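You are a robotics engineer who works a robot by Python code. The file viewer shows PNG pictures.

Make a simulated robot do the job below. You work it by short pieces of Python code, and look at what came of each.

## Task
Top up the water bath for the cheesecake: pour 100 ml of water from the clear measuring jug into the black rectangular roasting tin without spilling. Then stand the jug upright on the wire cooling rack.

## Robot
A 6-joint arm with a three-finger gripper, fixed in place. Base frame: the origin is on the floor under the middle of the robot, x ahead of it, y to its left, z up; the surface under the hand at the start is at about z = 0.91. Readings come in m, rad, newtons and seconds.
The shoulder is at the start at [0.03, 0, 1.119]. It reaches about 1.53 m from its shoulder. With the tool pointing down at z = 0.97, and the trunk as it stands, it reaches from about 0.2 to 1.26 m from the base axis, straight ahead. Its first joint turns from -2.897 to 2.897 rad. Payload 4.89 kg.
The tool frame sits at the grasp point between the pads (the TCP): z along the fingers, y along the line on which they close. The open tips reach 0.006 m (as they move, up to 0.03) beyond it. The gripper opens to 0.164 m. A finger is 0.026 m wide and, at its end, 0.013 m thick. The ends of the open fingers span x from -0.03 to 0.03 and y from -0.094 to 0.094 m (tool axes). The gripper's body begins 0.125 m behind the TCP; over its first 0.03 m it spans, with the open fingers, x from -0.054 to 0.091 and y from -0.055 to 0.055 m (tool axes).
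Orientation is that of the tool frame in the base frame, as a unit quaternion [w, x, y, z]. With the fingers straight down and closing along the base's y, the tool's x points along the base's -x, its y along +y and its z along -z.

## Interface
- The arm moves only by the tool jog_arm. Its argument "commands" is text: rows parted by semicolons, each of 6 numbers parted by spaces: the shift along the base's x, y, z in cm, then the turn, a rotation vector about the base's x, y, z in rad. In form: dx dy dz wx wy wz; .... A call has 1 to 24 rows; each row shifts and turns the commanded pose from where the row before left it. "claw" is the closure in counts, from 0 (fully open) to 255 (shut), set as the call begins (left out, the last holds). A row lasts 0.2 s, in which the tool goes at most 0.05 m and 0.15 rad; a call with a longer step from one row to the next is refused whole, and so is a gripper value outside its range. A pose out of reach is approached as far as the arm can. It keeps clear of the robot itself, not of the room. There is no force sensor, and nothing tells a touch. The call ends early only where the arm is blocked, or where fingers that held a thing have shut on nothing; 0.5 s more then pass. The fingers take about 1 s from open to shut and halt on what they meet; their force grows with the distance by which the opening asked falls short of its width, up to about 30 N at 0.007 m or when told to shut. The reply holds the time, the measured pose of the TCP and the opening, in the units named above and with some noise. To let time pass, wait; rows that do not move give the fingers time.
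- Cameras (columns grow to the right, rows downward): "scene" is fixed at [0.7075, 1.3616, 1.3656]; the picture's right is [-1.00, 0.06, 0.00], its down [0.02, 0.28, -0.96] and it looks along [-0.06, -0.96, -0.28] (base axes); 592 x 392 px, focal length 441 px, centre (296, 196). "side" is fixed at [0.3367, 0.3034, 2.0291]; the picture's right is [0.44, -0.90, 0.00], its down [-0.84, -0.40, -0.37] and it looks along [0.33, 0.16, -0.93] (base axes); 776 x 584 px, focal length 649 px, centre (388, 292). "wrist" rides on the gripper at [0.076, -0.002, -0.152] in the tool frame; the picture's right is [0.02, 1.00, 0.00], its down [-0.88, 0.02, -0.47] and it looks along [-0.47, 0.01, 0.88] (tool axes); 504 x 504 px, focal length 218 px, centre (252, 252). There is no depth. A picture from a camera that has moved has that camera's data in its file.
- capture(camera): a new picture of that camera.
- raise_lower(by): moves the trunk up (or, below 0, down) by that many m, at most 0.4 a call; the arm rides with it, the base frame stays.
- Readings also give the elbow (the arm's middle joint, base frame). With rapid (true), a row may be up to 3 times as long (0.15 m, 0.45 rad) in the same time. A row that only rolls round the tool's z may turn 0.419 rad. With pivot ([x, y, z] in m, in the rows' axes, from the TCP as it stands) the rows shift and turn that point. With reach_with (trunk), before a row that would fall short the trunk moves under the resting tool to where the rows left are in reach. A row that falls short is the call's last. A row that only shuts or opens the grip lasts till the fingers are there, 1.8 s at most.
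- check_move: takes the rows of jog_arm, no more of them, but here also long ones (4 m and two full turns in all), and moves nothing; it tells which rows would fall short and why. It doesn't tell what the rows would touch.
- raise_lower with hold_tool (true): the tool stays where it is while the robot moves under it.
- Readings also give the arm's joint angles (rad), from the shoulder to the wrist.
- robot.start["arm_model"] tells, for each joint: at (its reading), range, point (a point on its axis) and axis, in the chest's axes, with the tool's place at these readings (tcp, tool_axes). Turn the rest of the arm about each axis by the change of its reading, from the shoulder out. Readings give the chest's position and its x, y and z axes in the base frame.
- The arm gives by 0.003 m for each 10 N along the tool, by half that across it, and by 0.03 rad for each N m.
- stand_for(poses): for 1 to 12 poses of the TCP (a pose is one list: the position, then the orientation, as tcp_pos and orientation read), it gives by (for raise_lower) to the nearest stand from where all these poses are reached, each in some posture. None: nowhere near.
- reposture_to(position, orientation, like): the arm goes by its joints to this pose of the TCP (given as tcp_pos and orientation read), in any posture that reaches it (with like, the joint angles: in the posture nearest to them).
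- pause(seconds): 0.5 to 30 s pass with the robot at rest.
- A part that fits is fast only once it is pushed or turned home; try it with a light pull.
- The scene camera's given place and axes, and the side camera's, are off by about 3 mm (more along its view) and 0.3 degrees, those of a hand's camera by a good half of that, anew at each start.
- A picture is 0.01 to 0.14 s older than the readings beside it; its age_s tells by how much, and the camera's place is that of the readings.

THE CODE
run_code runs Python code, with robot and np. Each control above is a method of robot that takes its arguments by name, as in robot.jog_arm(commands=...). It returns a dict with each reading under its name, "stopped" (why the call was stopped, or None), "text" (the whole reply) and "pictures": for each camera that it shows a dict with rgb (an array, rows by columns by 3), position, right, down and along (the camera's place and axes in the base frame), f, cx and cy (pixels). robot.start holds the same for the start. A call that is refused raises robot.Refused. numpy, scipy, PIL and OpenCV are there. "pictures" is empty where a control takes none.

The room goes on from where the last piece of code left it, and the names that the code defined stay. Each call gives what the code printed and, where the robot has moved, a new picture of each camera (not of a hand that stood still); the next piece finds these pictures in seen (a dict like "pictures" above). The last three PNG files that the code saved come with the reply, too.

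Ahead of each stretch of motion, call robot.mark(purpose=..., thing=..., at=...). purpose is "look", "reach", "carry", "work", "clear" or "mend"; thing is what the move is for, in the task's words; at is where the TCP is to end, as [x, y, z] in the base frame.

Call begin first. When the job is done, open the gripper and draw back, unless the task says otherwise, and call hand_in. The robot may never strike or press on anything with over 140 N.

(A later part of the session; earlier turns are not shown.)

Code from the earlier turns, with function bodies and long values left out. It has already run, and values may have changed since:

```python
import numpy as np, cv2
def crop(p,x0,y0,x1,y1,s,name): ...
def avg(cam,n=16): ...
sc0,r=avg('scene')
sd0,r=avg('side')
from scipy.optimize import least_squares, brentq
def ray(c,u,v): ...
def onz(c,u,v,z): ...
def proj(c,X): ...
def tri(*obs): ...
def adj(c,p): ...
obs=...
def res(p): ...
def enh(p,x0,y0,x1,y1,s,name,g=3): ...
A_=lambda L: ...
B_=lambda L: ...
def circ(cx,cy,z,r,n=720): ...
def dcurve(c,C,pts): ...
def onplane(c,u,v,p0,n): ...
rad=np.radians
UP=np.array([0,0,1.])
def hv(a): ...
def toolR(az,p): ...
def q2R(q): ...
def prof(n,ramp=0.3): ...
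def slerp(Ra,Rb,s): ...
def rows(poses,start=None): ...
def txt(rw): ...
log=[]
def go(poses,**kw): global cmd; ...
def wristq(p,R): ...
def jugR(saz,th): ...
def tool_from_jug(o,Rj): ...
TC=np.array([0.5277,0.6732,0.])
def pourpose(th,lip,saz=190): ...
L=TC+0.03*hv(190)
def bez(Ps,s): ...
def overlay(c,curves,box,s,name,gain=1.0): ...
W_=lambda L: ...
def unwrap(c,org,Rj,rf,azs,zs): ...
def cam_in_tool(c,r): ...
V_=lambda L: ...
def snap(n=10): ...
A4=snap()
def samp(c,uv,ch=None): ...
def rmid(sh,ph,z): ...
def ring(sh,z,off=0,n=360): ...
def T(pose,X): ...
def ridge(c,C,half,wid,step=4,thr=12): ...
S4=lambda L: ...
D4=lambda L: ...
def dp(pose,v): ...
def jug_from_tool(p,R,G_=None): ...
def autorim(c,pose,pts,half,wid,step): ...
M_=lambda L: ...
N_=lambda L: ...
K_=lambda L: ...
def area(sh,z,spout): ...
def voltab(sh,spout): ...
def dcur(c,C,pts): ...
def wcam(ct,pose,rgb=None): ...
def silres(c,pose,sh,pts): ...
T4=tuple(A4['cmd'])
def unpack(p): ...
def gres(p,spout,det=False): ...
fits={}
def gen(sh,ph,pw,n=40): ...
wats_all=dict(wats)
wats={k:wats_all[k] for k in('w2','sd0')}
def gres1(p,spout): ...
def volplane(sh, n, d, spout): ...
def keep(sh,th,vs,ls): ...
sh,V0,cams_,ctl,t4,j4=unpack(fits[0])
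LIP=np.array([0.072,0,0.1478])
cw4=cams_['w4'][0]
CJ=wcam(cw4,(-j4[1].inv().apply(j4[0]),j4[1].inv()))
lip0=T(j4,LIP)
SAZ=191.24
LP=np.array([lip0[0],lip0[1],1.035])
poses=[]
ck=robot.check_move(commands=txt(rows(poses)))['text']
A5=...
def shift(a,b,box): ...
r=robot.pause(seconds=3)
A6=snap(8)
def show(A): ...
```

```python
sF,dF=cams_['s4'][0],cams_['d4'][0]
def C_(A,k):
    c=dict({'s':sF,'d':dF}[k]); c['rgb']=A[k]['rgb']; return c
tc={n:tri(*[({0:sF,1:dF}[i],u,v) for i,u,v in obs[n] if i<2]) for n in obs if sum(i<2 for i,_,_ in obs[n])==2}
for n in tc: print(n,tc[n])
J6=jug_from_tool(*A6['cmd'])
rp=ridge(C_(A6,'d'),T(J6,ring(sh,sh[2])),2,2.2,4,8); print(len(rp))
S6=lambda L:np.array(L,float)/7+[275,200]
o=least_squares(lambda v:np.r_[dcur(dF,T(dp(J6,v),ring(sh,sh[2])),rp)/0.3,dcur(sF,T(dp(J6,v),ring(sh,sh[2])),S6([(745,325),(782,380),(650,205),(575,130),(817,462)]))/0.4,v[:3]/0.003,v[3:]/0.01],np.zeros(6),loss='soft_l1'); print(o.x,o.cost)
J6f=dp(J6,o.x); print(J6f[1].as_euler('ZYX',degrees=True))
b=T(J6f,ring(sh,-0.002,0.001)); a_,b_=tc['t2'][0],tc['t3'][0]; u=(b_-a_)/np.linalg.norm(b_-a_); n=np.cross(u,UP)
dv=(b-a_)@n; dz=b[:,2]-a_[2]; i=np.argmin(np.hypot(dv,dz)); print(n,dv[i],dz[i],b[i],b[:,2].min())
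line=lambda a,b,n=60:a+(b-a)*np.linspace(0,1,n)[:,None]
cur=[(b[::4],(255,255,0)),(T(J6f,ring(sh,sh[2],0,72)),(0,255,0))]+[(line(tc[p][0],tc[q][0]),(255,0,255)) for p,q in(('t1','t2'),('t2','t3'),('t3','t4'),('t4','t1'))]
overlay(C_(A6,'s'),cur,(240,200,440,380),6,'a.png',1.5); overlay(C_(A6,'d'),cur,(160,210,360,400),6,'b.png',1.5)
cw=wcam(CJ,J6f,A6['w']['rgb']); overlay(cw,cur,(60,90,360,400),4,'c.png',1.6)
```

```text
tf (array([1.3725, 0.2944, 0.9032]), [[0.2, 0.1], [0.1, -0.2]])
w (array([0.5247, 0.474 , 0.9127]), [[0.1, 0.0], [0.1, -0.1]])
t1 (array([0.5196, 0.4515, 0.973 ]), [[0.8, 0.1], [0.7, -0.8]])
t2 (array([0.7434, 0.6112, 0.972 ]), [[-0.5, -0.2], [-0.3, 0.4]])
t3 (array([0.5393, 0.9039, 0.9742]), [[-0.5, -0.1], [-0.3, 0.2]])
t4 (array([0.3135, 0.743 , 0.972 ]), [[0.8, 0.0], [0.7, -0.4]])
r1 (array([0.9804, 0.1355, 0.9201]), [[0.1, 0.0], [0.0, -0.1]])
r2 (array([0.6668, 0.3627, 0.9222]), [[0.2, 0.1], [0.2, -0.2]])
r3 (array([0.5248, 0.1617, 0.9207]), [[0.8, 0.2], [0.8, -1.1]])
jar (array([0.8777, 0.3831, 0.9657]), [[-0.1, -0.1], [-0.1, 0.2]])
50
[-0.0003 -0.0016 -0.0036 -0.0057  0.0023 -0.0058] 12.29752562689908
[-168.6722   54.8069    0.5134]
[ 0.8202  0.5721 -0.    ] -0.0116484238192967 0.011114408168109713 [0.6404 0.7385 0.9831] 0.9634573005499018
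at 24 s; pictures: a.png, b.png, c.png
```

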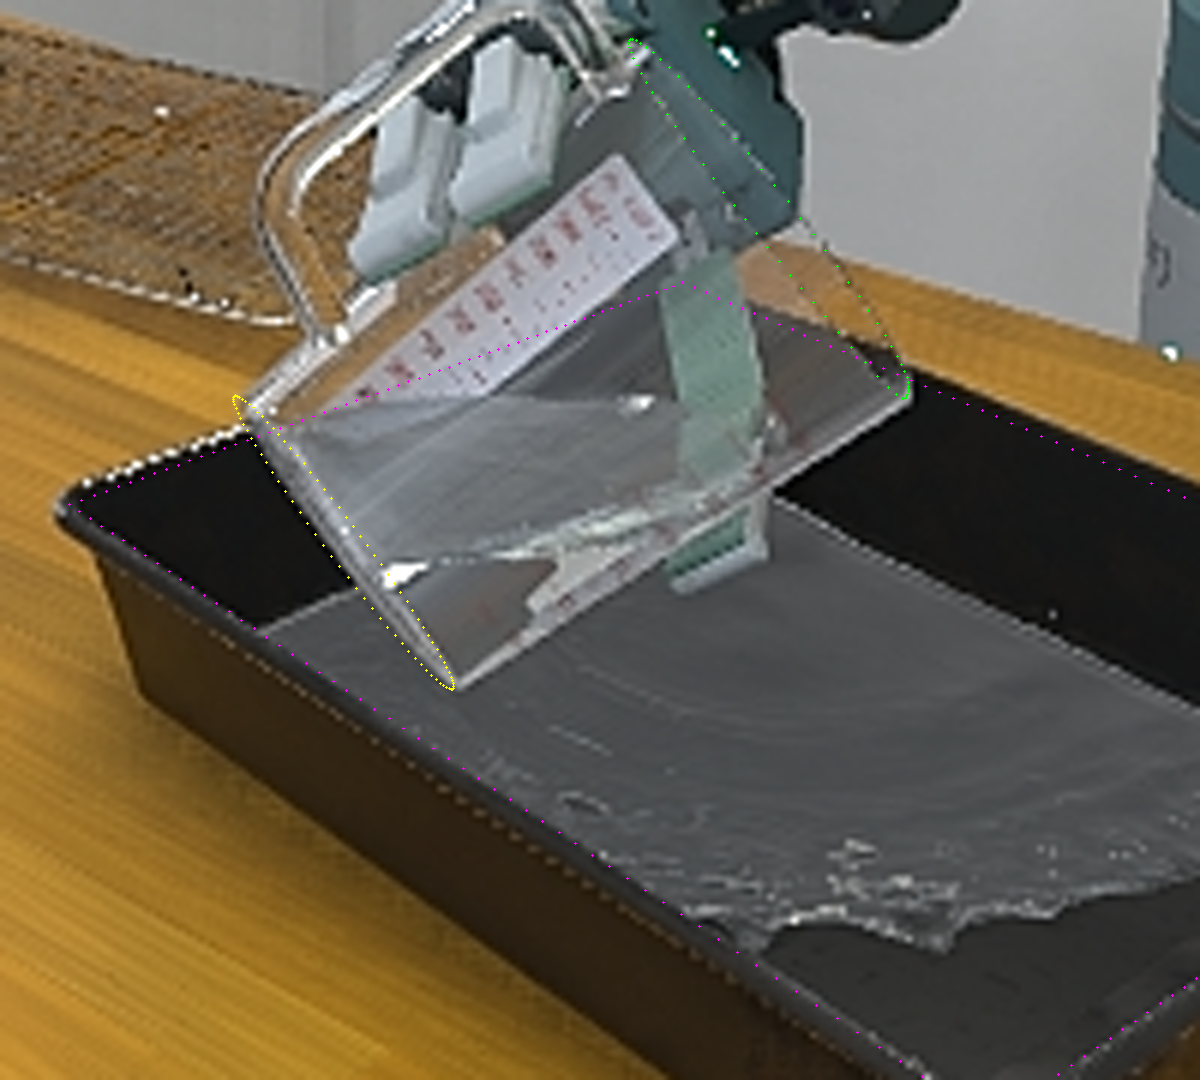

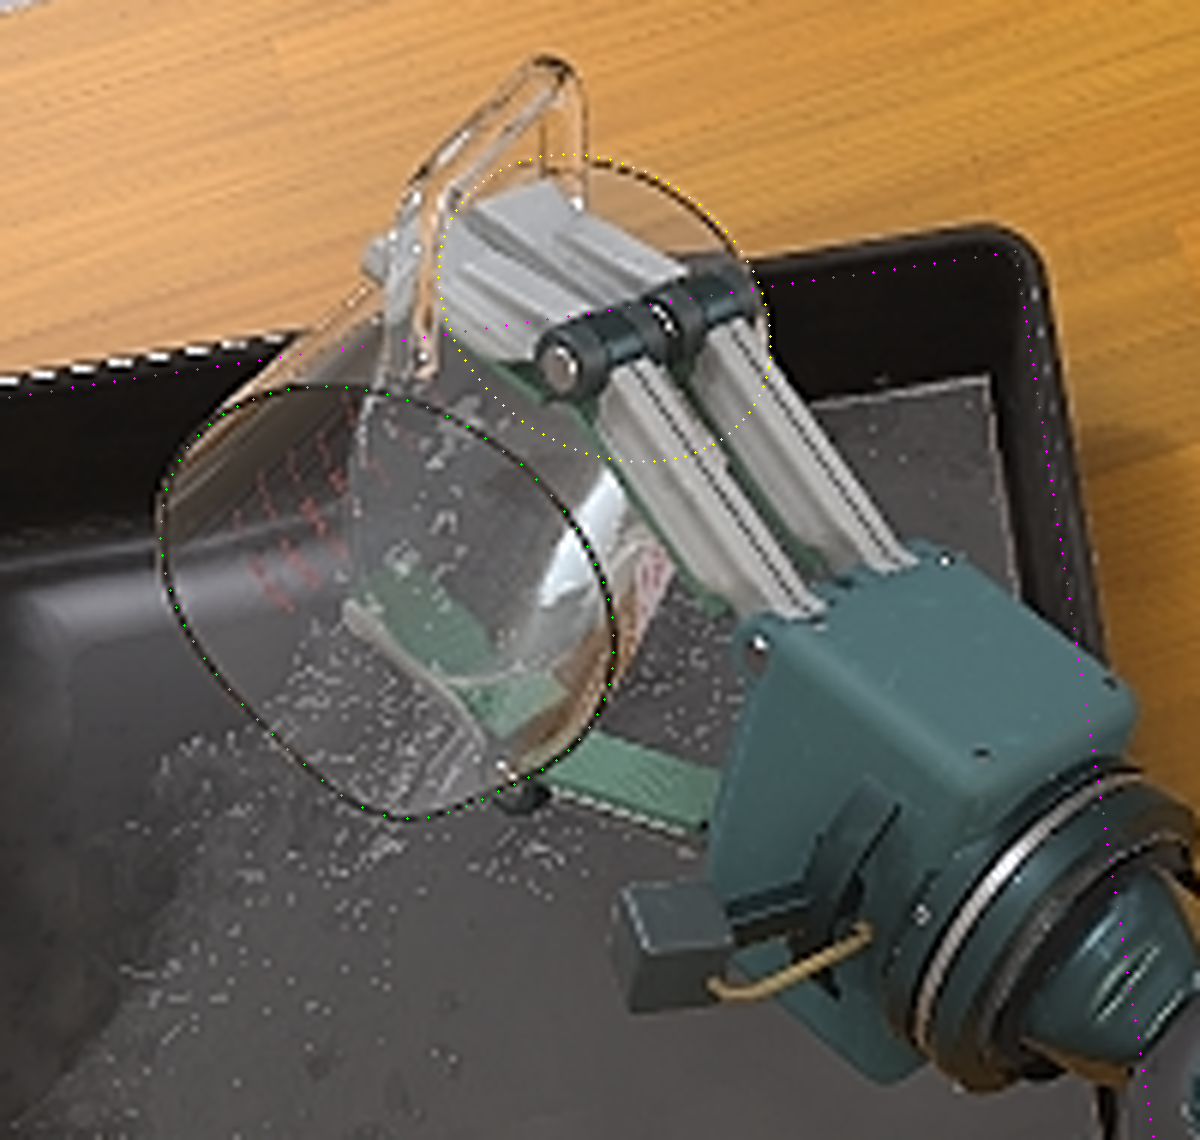

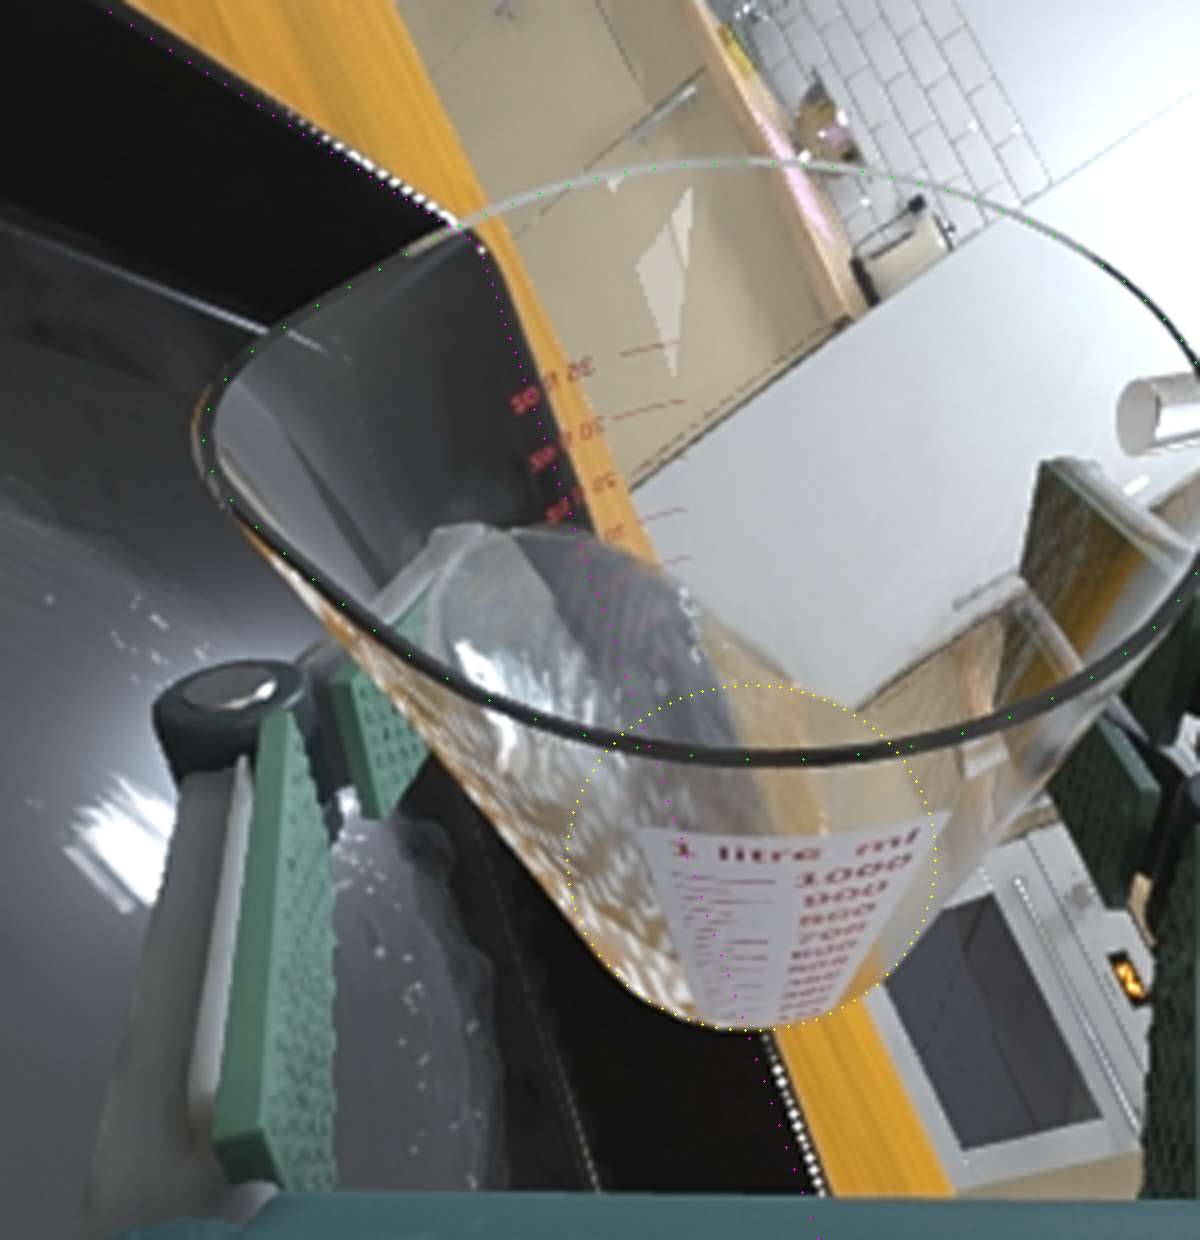

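```python
def waterline(sh,n,d,spout,N=240):
    s=np.array(sh); s[3]*=spout; ph=np.linspace(-np.pi,np.pi,N,endpoint=False)
    r0=rmid(s,ph,sh[7]+0*ph)-sh[6]/2; r1=rmid(s,ph,sh[2]+0*ph)-sh[6]/2
    a=np.stack([r0*np.cos(ph),r0*np.sin(ph),sh[7]+0*ph],1); b=np.stack([r1*np.cos(ph),r1*np.sin(ph),sh[2]+0*ph],1)
    t=(d-a@n)/((b-a)@n); X=a+(b-a)*np.clip(t,0,1)[:,None]
    m=t<0; nh=np.array([n[0],n[1],0]); X[m]-=np.outer((X[m]@n-d)/max(nh@nh,1e-9),nh)
    return X
def level(sh,n,V,spout): return brentq(lambda d:volplane(sh,n,d,spout)-V,-0.06,0.15)
n=J6f[1].inv().apply(UP)
cur=[(T(J6f,waterline(sh,n,level(sh,n,V,sp_),sp_,90)),col) for V,sp_,col in((312,0,(0,255,0)),(262,0,(255,255,0)),(312,1,(255,0,255)))]
w1_=robot.capture(camera='wrist')['pictures']['wrist']
overlay(wcam(CJ,J6f,A5['w']['rgb']),cur,(120,185,290,315),7,'a.png',1.6)
overlay(wcam(CJ,J6f,w1_['rgb']),cur,(120,185,290,315),7,'b.png',1.6)
overlay(C_(A5,'s'),cur,(275,235,400,325),9,'c.png',1.6)
```

```text
at 27 s; pictures: a.png, b.png, c.png
```

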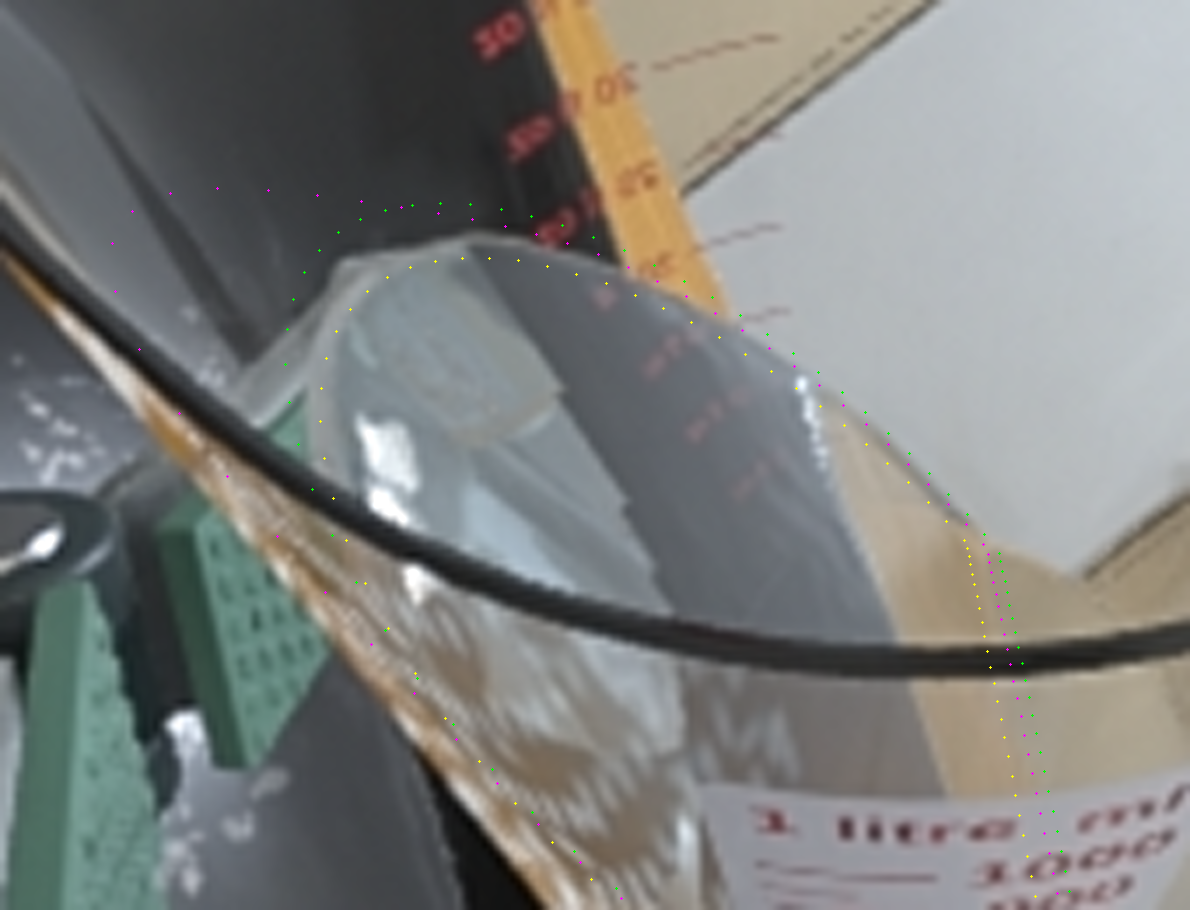

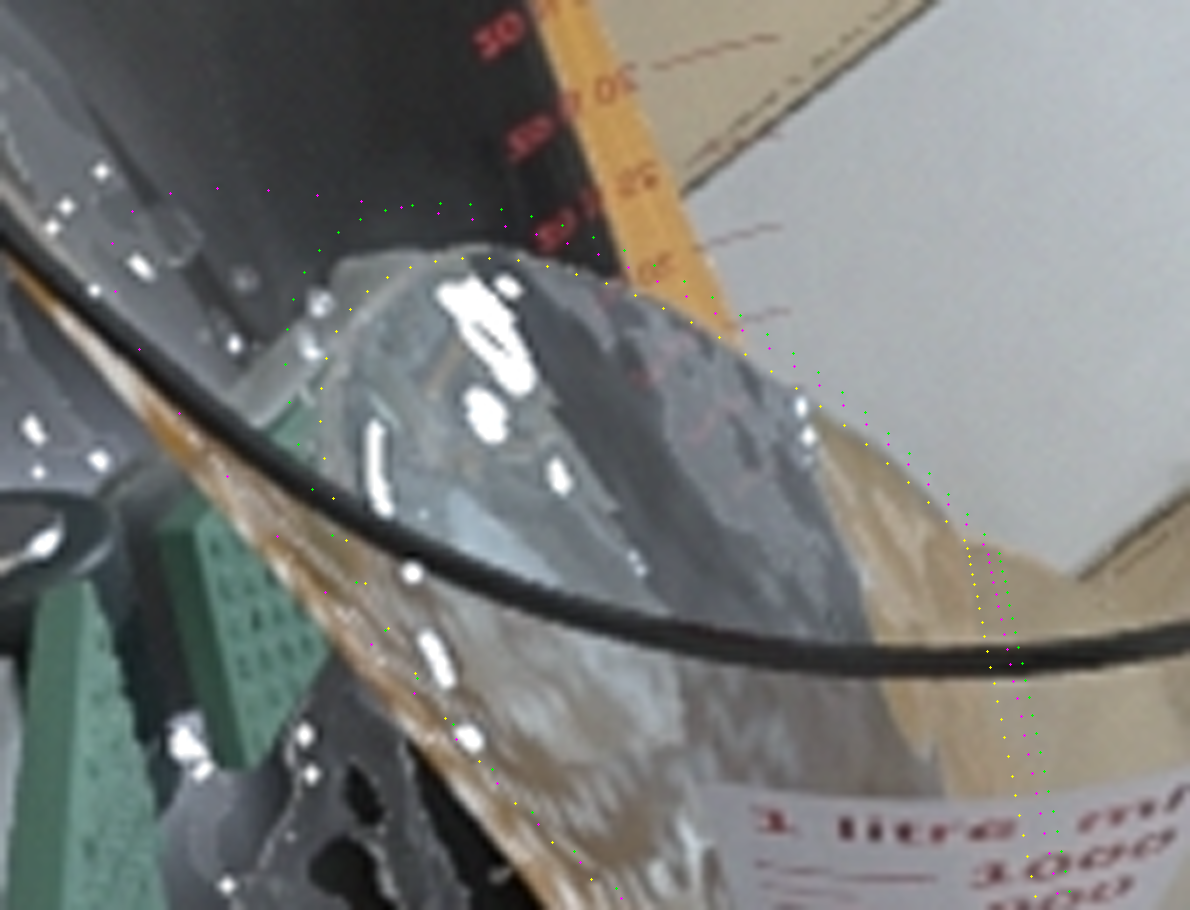

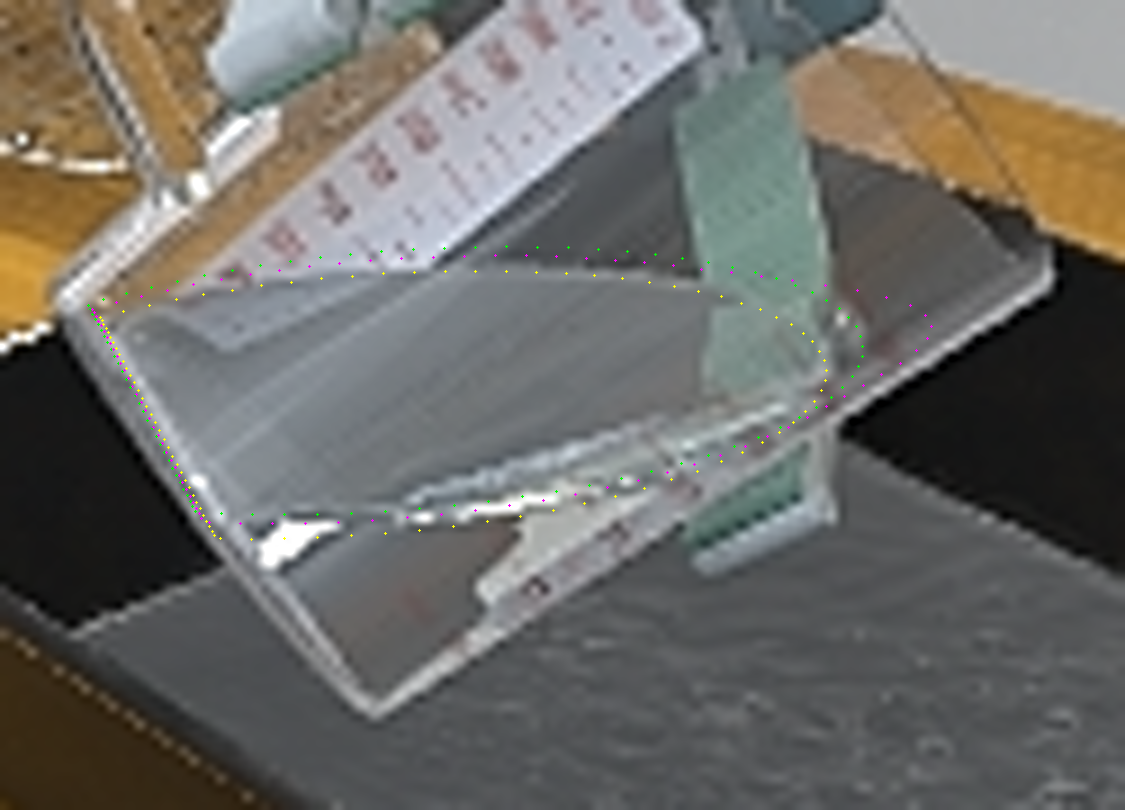

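```python
A7=snap(12)
s1_=robot.capture(camera='scene')['pictures']['scene']
crop(np.asarray(s1_['rgb'],float)*1.8,270,230,450,392,7,'a.png')
crop(A7['s']['rgb']*1.8,270,230,450,392,7,'b.png')
crop(A7['w']['rgb']*1.8,0,100,300,400,4,'c.png')
print('wrist bg',shift(A5['w'],A6['w'],(200,20,330,120)),shift(A6['w'],A7['w'],(200,20,330,120)))
print('jug in hand',shift(A4['w'],A5['w'],(228,300,275,330)),shift(A5['w'],A7['w'],(228,300,275,330)))
print('tin',shift(sd0,A7['d'],(115,268,145,298)),shift(sd0,A7['d'],(315,240,345,268)),shift(sc0,A7['s'],(490,295,520,325)),shift(sc0,A7['s'],(240,272,272,300)),shift(A4['s'],A7['s'],(490,295,520,325)))
```

```text
wrist bg (array([ 0.1308, -0.1958], dtype=float32), 0.98) (array([-0.0106,  0.0102], dtype=float32), 0.999)
jug in hand (array([-0.0146, -0.0709], dtype=float32), 0.894) (array([0.0338, 0.0048], dtype=float32), 0.994)
tin (array([0.0001, 0.0011], dtype=float32), 1.0) (array([-0.011 ,  0.0004], dtype=float32), 1.0) (array([ 0.004 , -0.0615], dtype=float32), 0.996) (array([-0.0126, -0.0156], dtype=float32), 0.999) (array([ 0.0421, -0.0372], dtype=float32), 0.996)
at 32 s; pictures: a.png, b.png, c.png
```

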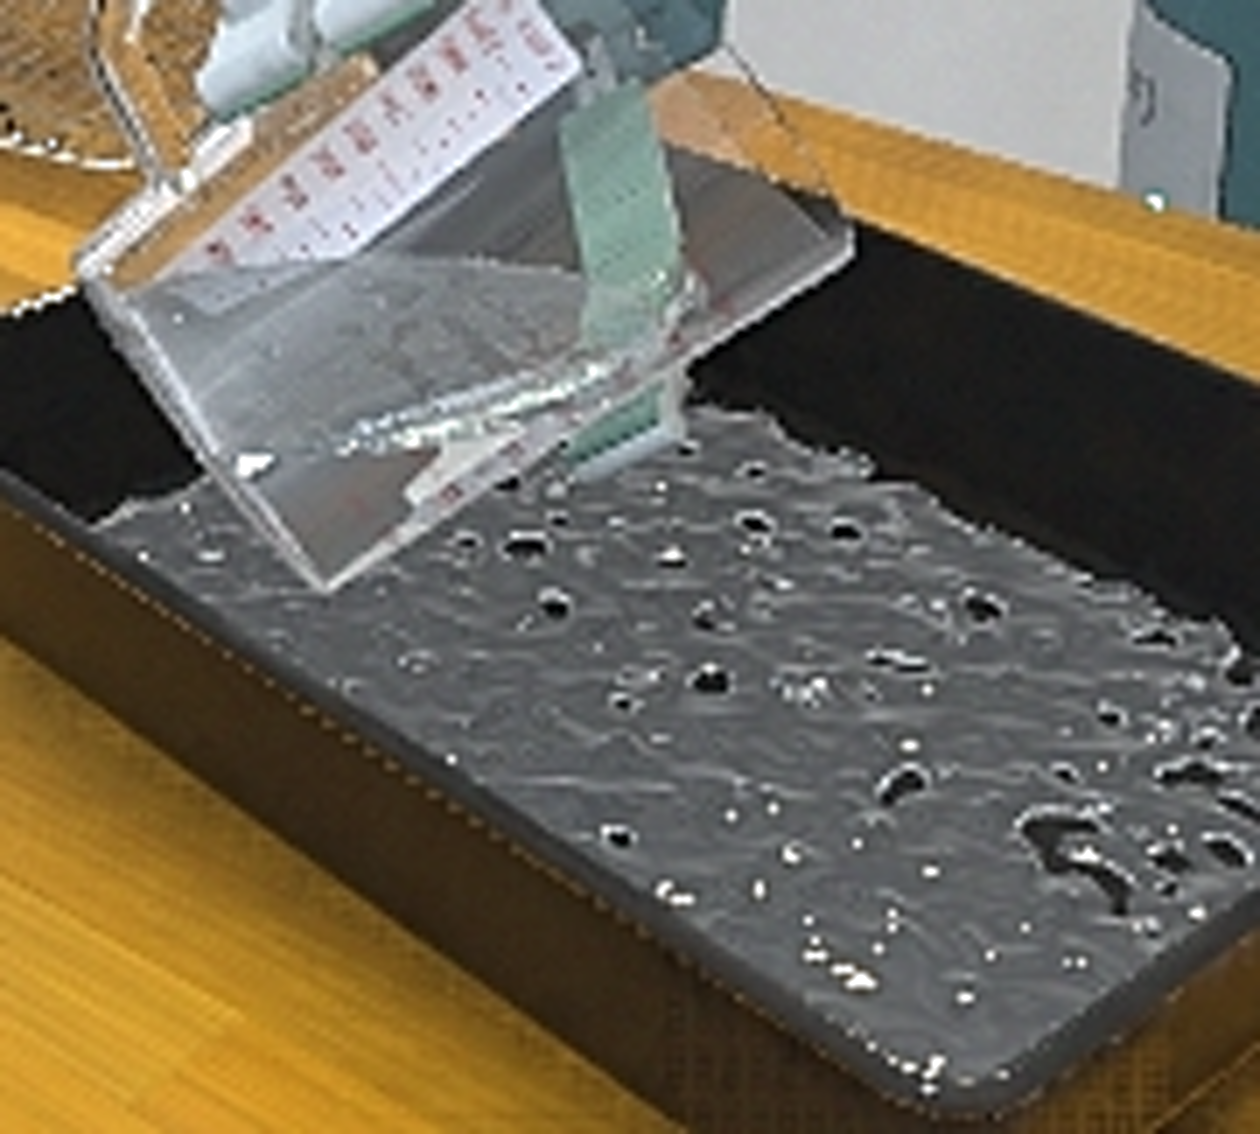

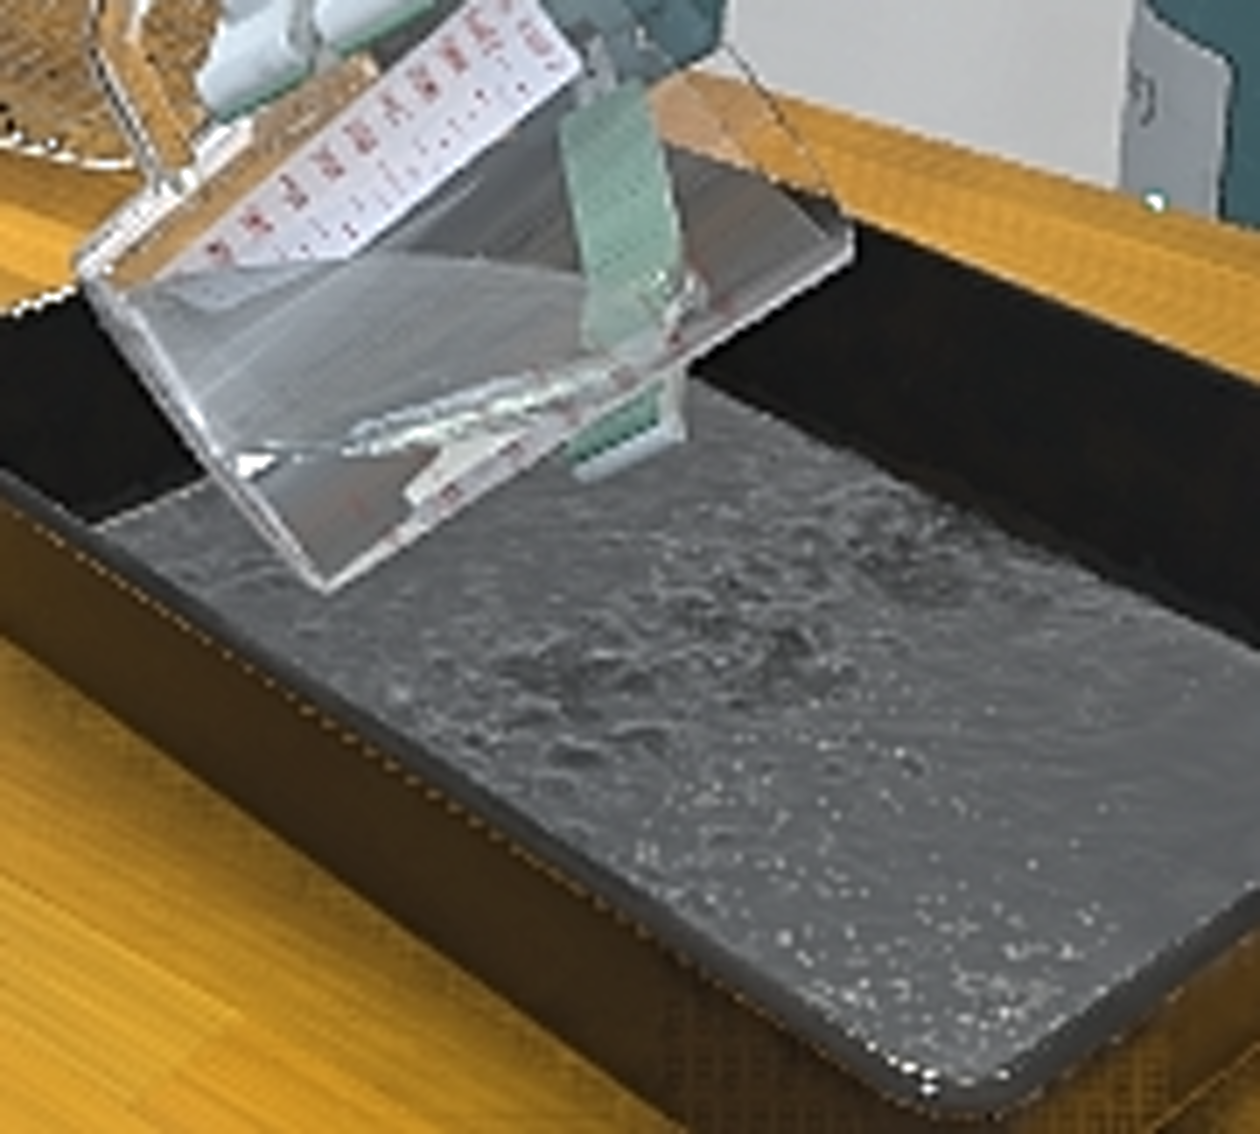

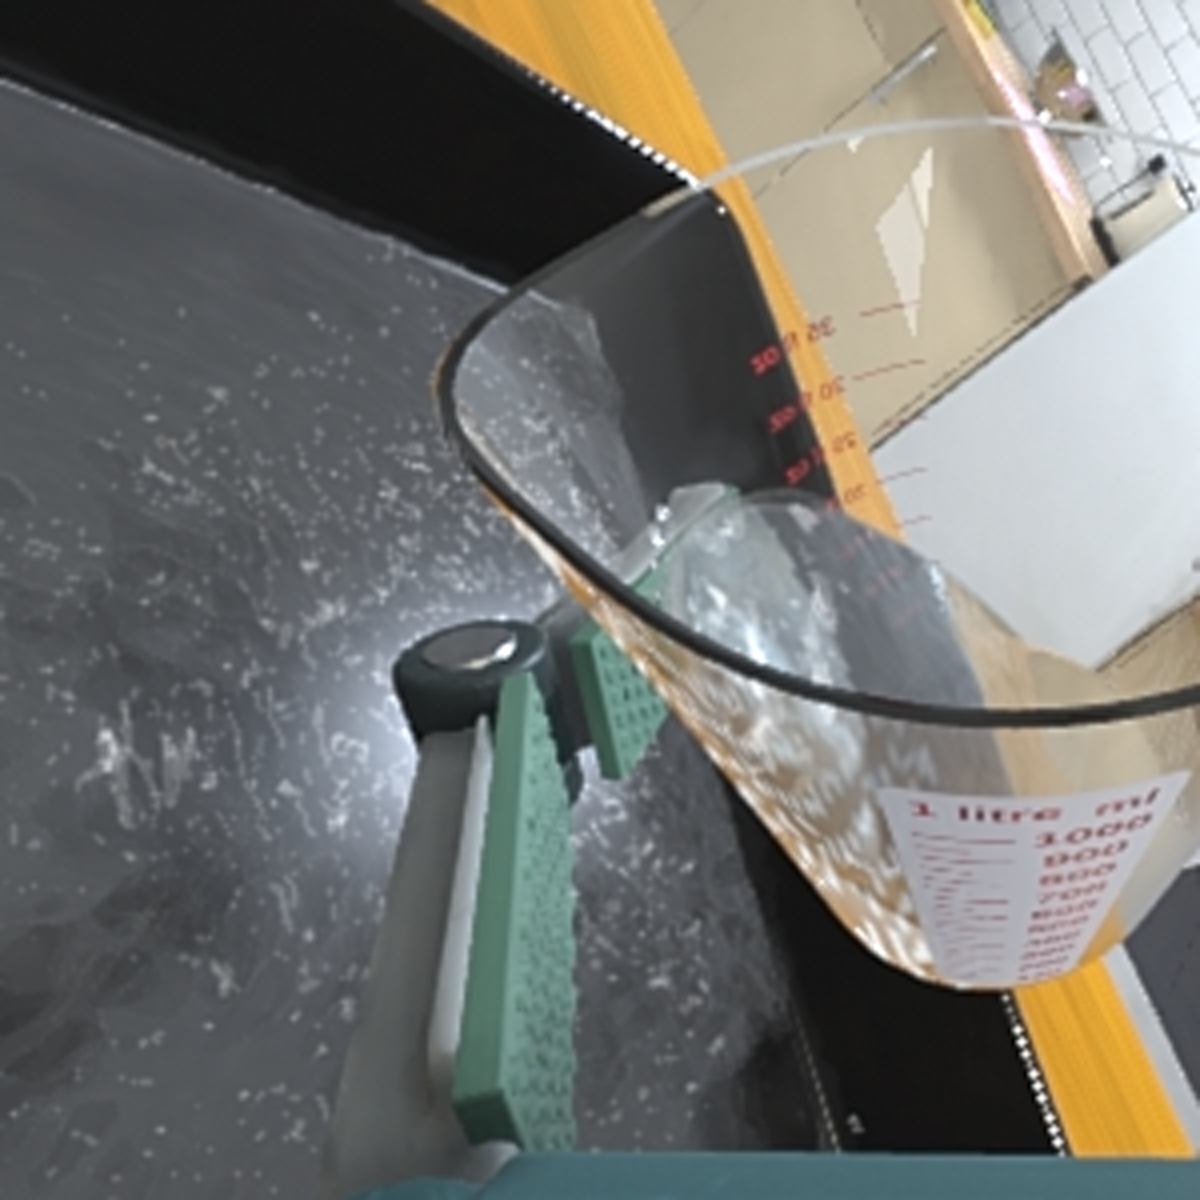

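```python
LP0=LP.copy(); LP=LP0+UP*0.025+0.005*hv(SAZ)
robot.mark(purpose='mend',thing='hold the jug clear of the roasting tin rim',at=[float(v) for v in pourpose(55,LP,SAZ)[0]])
r=go([pourpose(55,LP0+(LP-LP0)*s,SAZ) for s in prof(5,0.4)])
r=robot.pause(seconds=2.5); log.append(r); print(r['t'])
A8=snap(8); show(A8)
```

```text
t 33.1 stopped None pos [0.5878, 0.6909, 1.0826] err [0.0015 0.0011 0.0005] rot err deg [-0.0616  0.1703  0.3045] w 0.1158 q [-0.696, 0.557, 0.0, 2.733, 1.354, 0.634, 0.796]
35.6
at 36 s; pictures: scene, wrist, side, a.png, b.png, c.png
```

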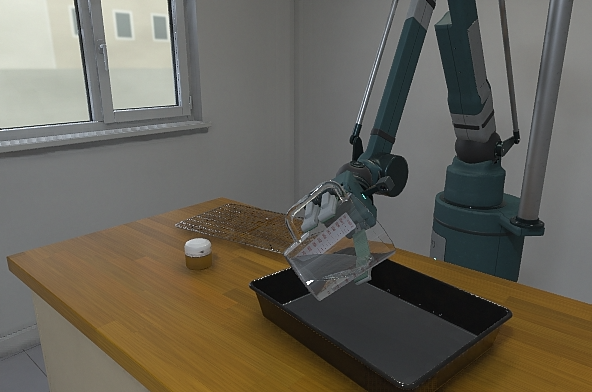

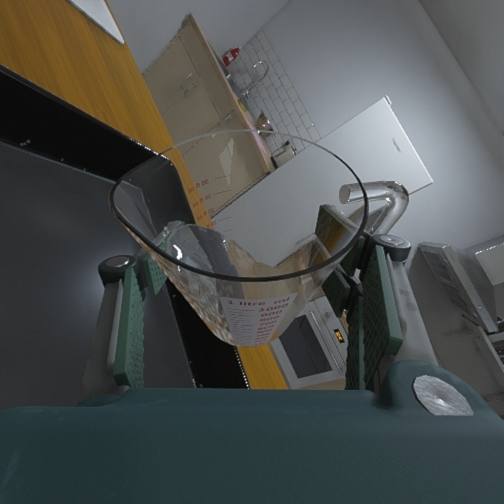

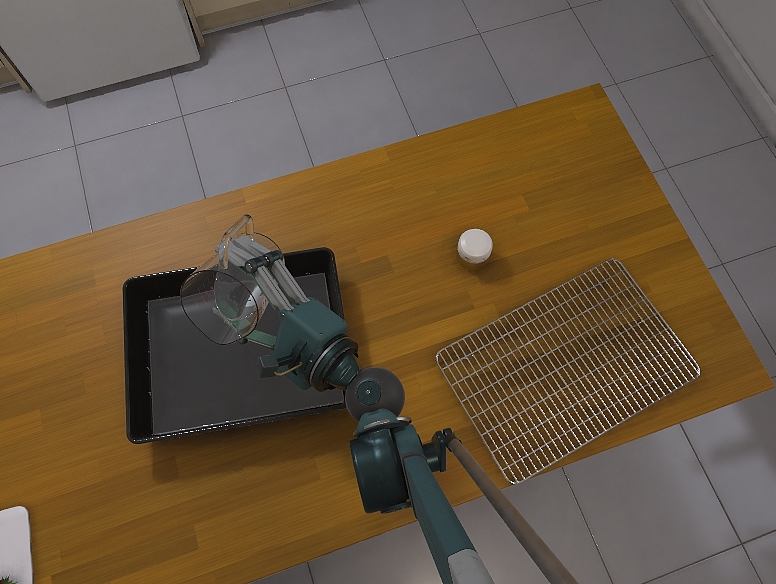

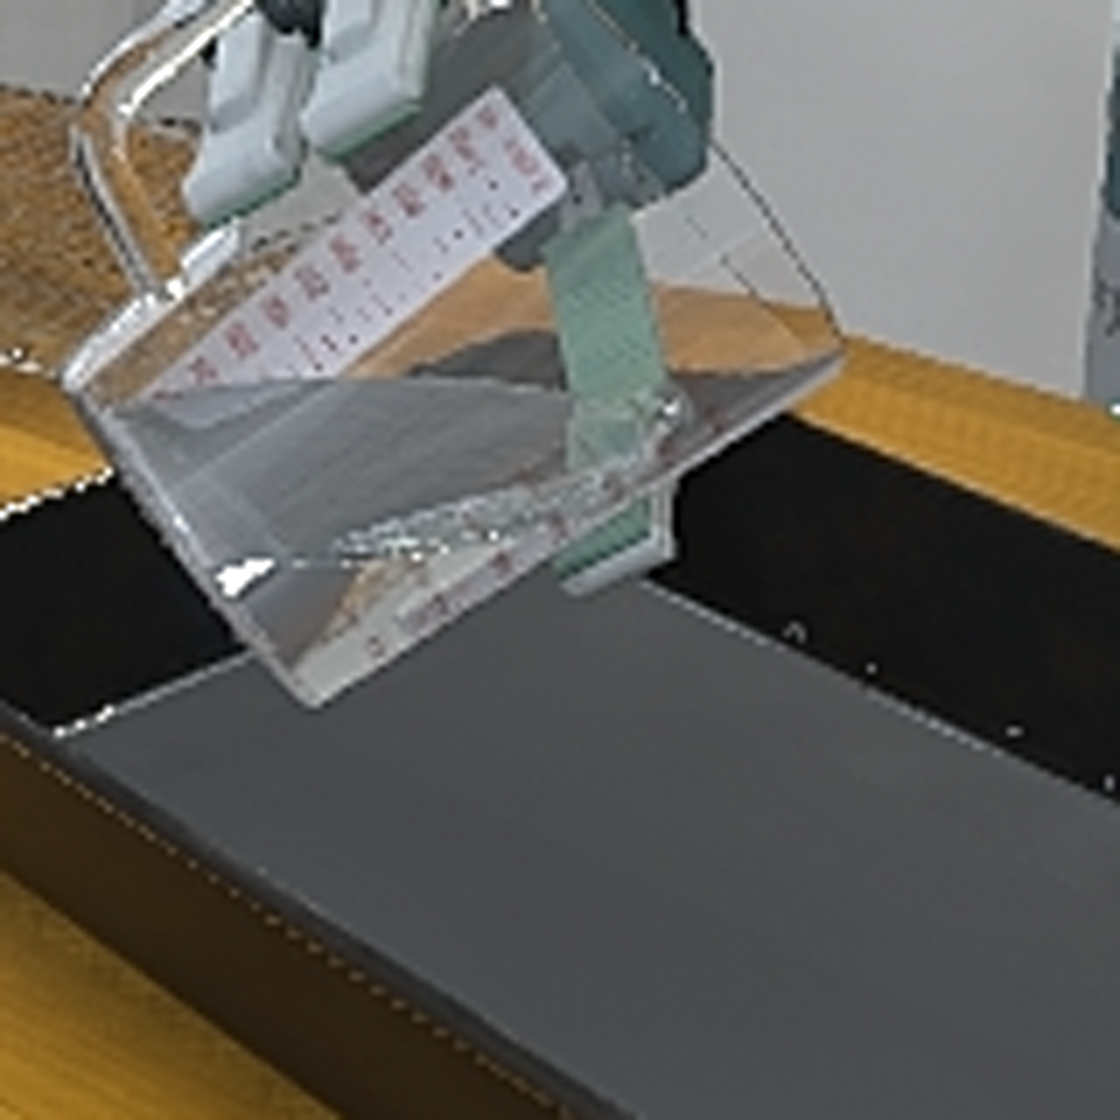

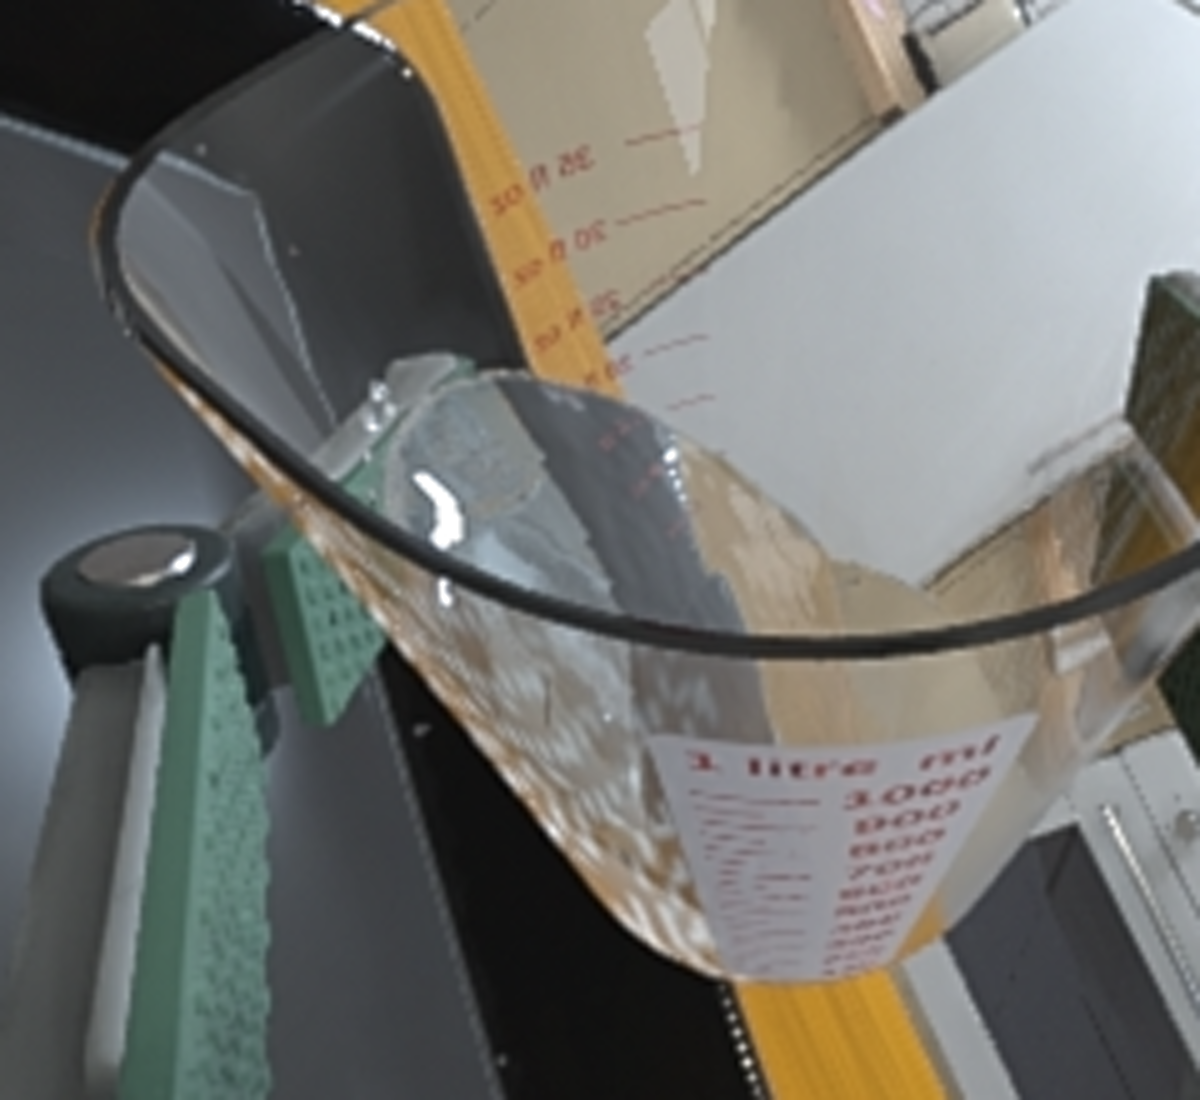

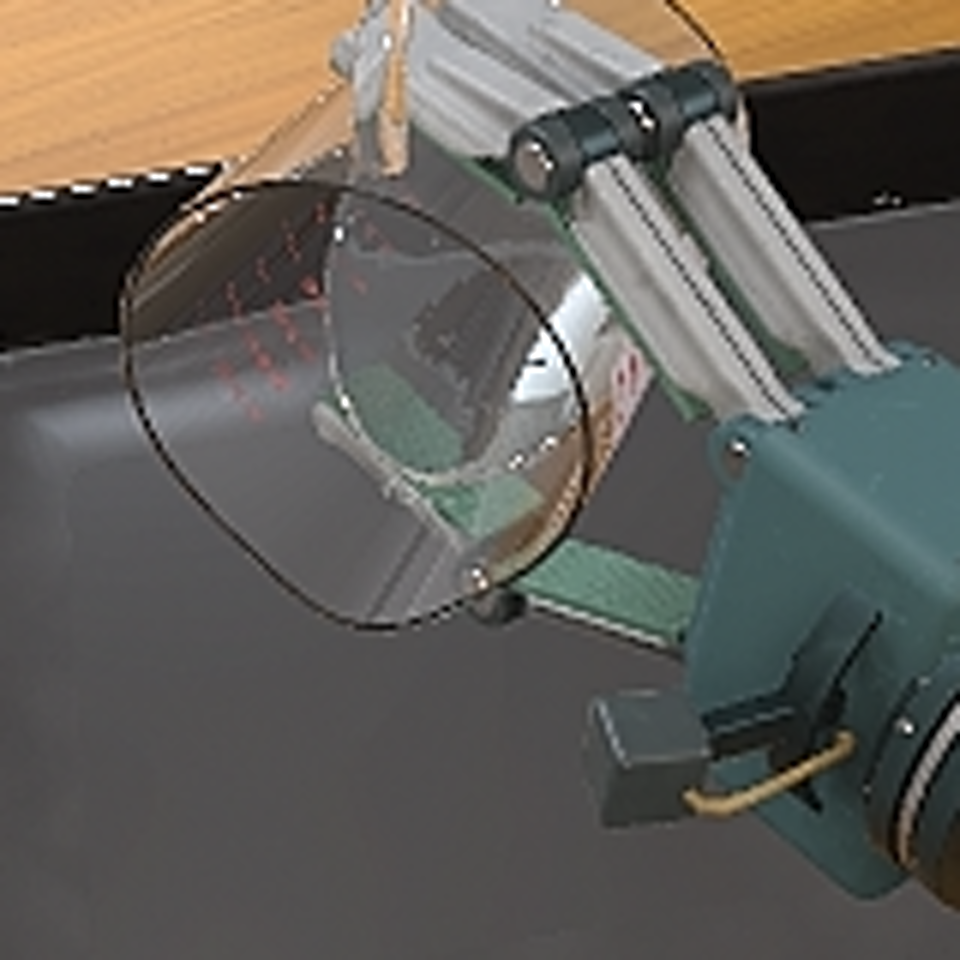

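```python
A8=snap(12)
def fitpose(A,extra=None):
    J=jug_from_tool(*A['cmd']); J=dp(J,np.array([-0.0003,-0.0016,-0.002,-0.004,0.002,-0.004]))
    rp=ridge(C_(A,'d'),T(J,ring(sh,sh[2])),2,2.2,4,8)
    o=least_squares(lambda v:np.r_[dcur(dF,T(dp(J,v),ring(sh,sh[2])),rp)/0.3,v[:3]/0.002,v[3:]/0.005],np.zeros(6),loss='soft_l1')
    return dp(J,o.x)
J8=fitpose(A8); print(J8[0],J8[1].as_euler('ZYX',degrees=True))
print('from reading',(q2R(A8['r']['orientation'])*(t4[1].inv()*j4[1])).as_euler('ZYX',degrees=True))
crop(A8['w']['rgb']*1.6,150,205,290,300,9,'a.png')
crop(A8['s']['rgb']*1.7,280,235,400,310,10,'b.png')
crop(A8['d']['rgb']*1.7,200,260,275,335,12,'c.png')
```

```text
[0.6568 0.6983 1.0307] [-168.6312   54.8793    0.5457]
from reading [-168.6092   54.593     0.2541]
at 36 s; pictures: a.png, b.png, c.png
```

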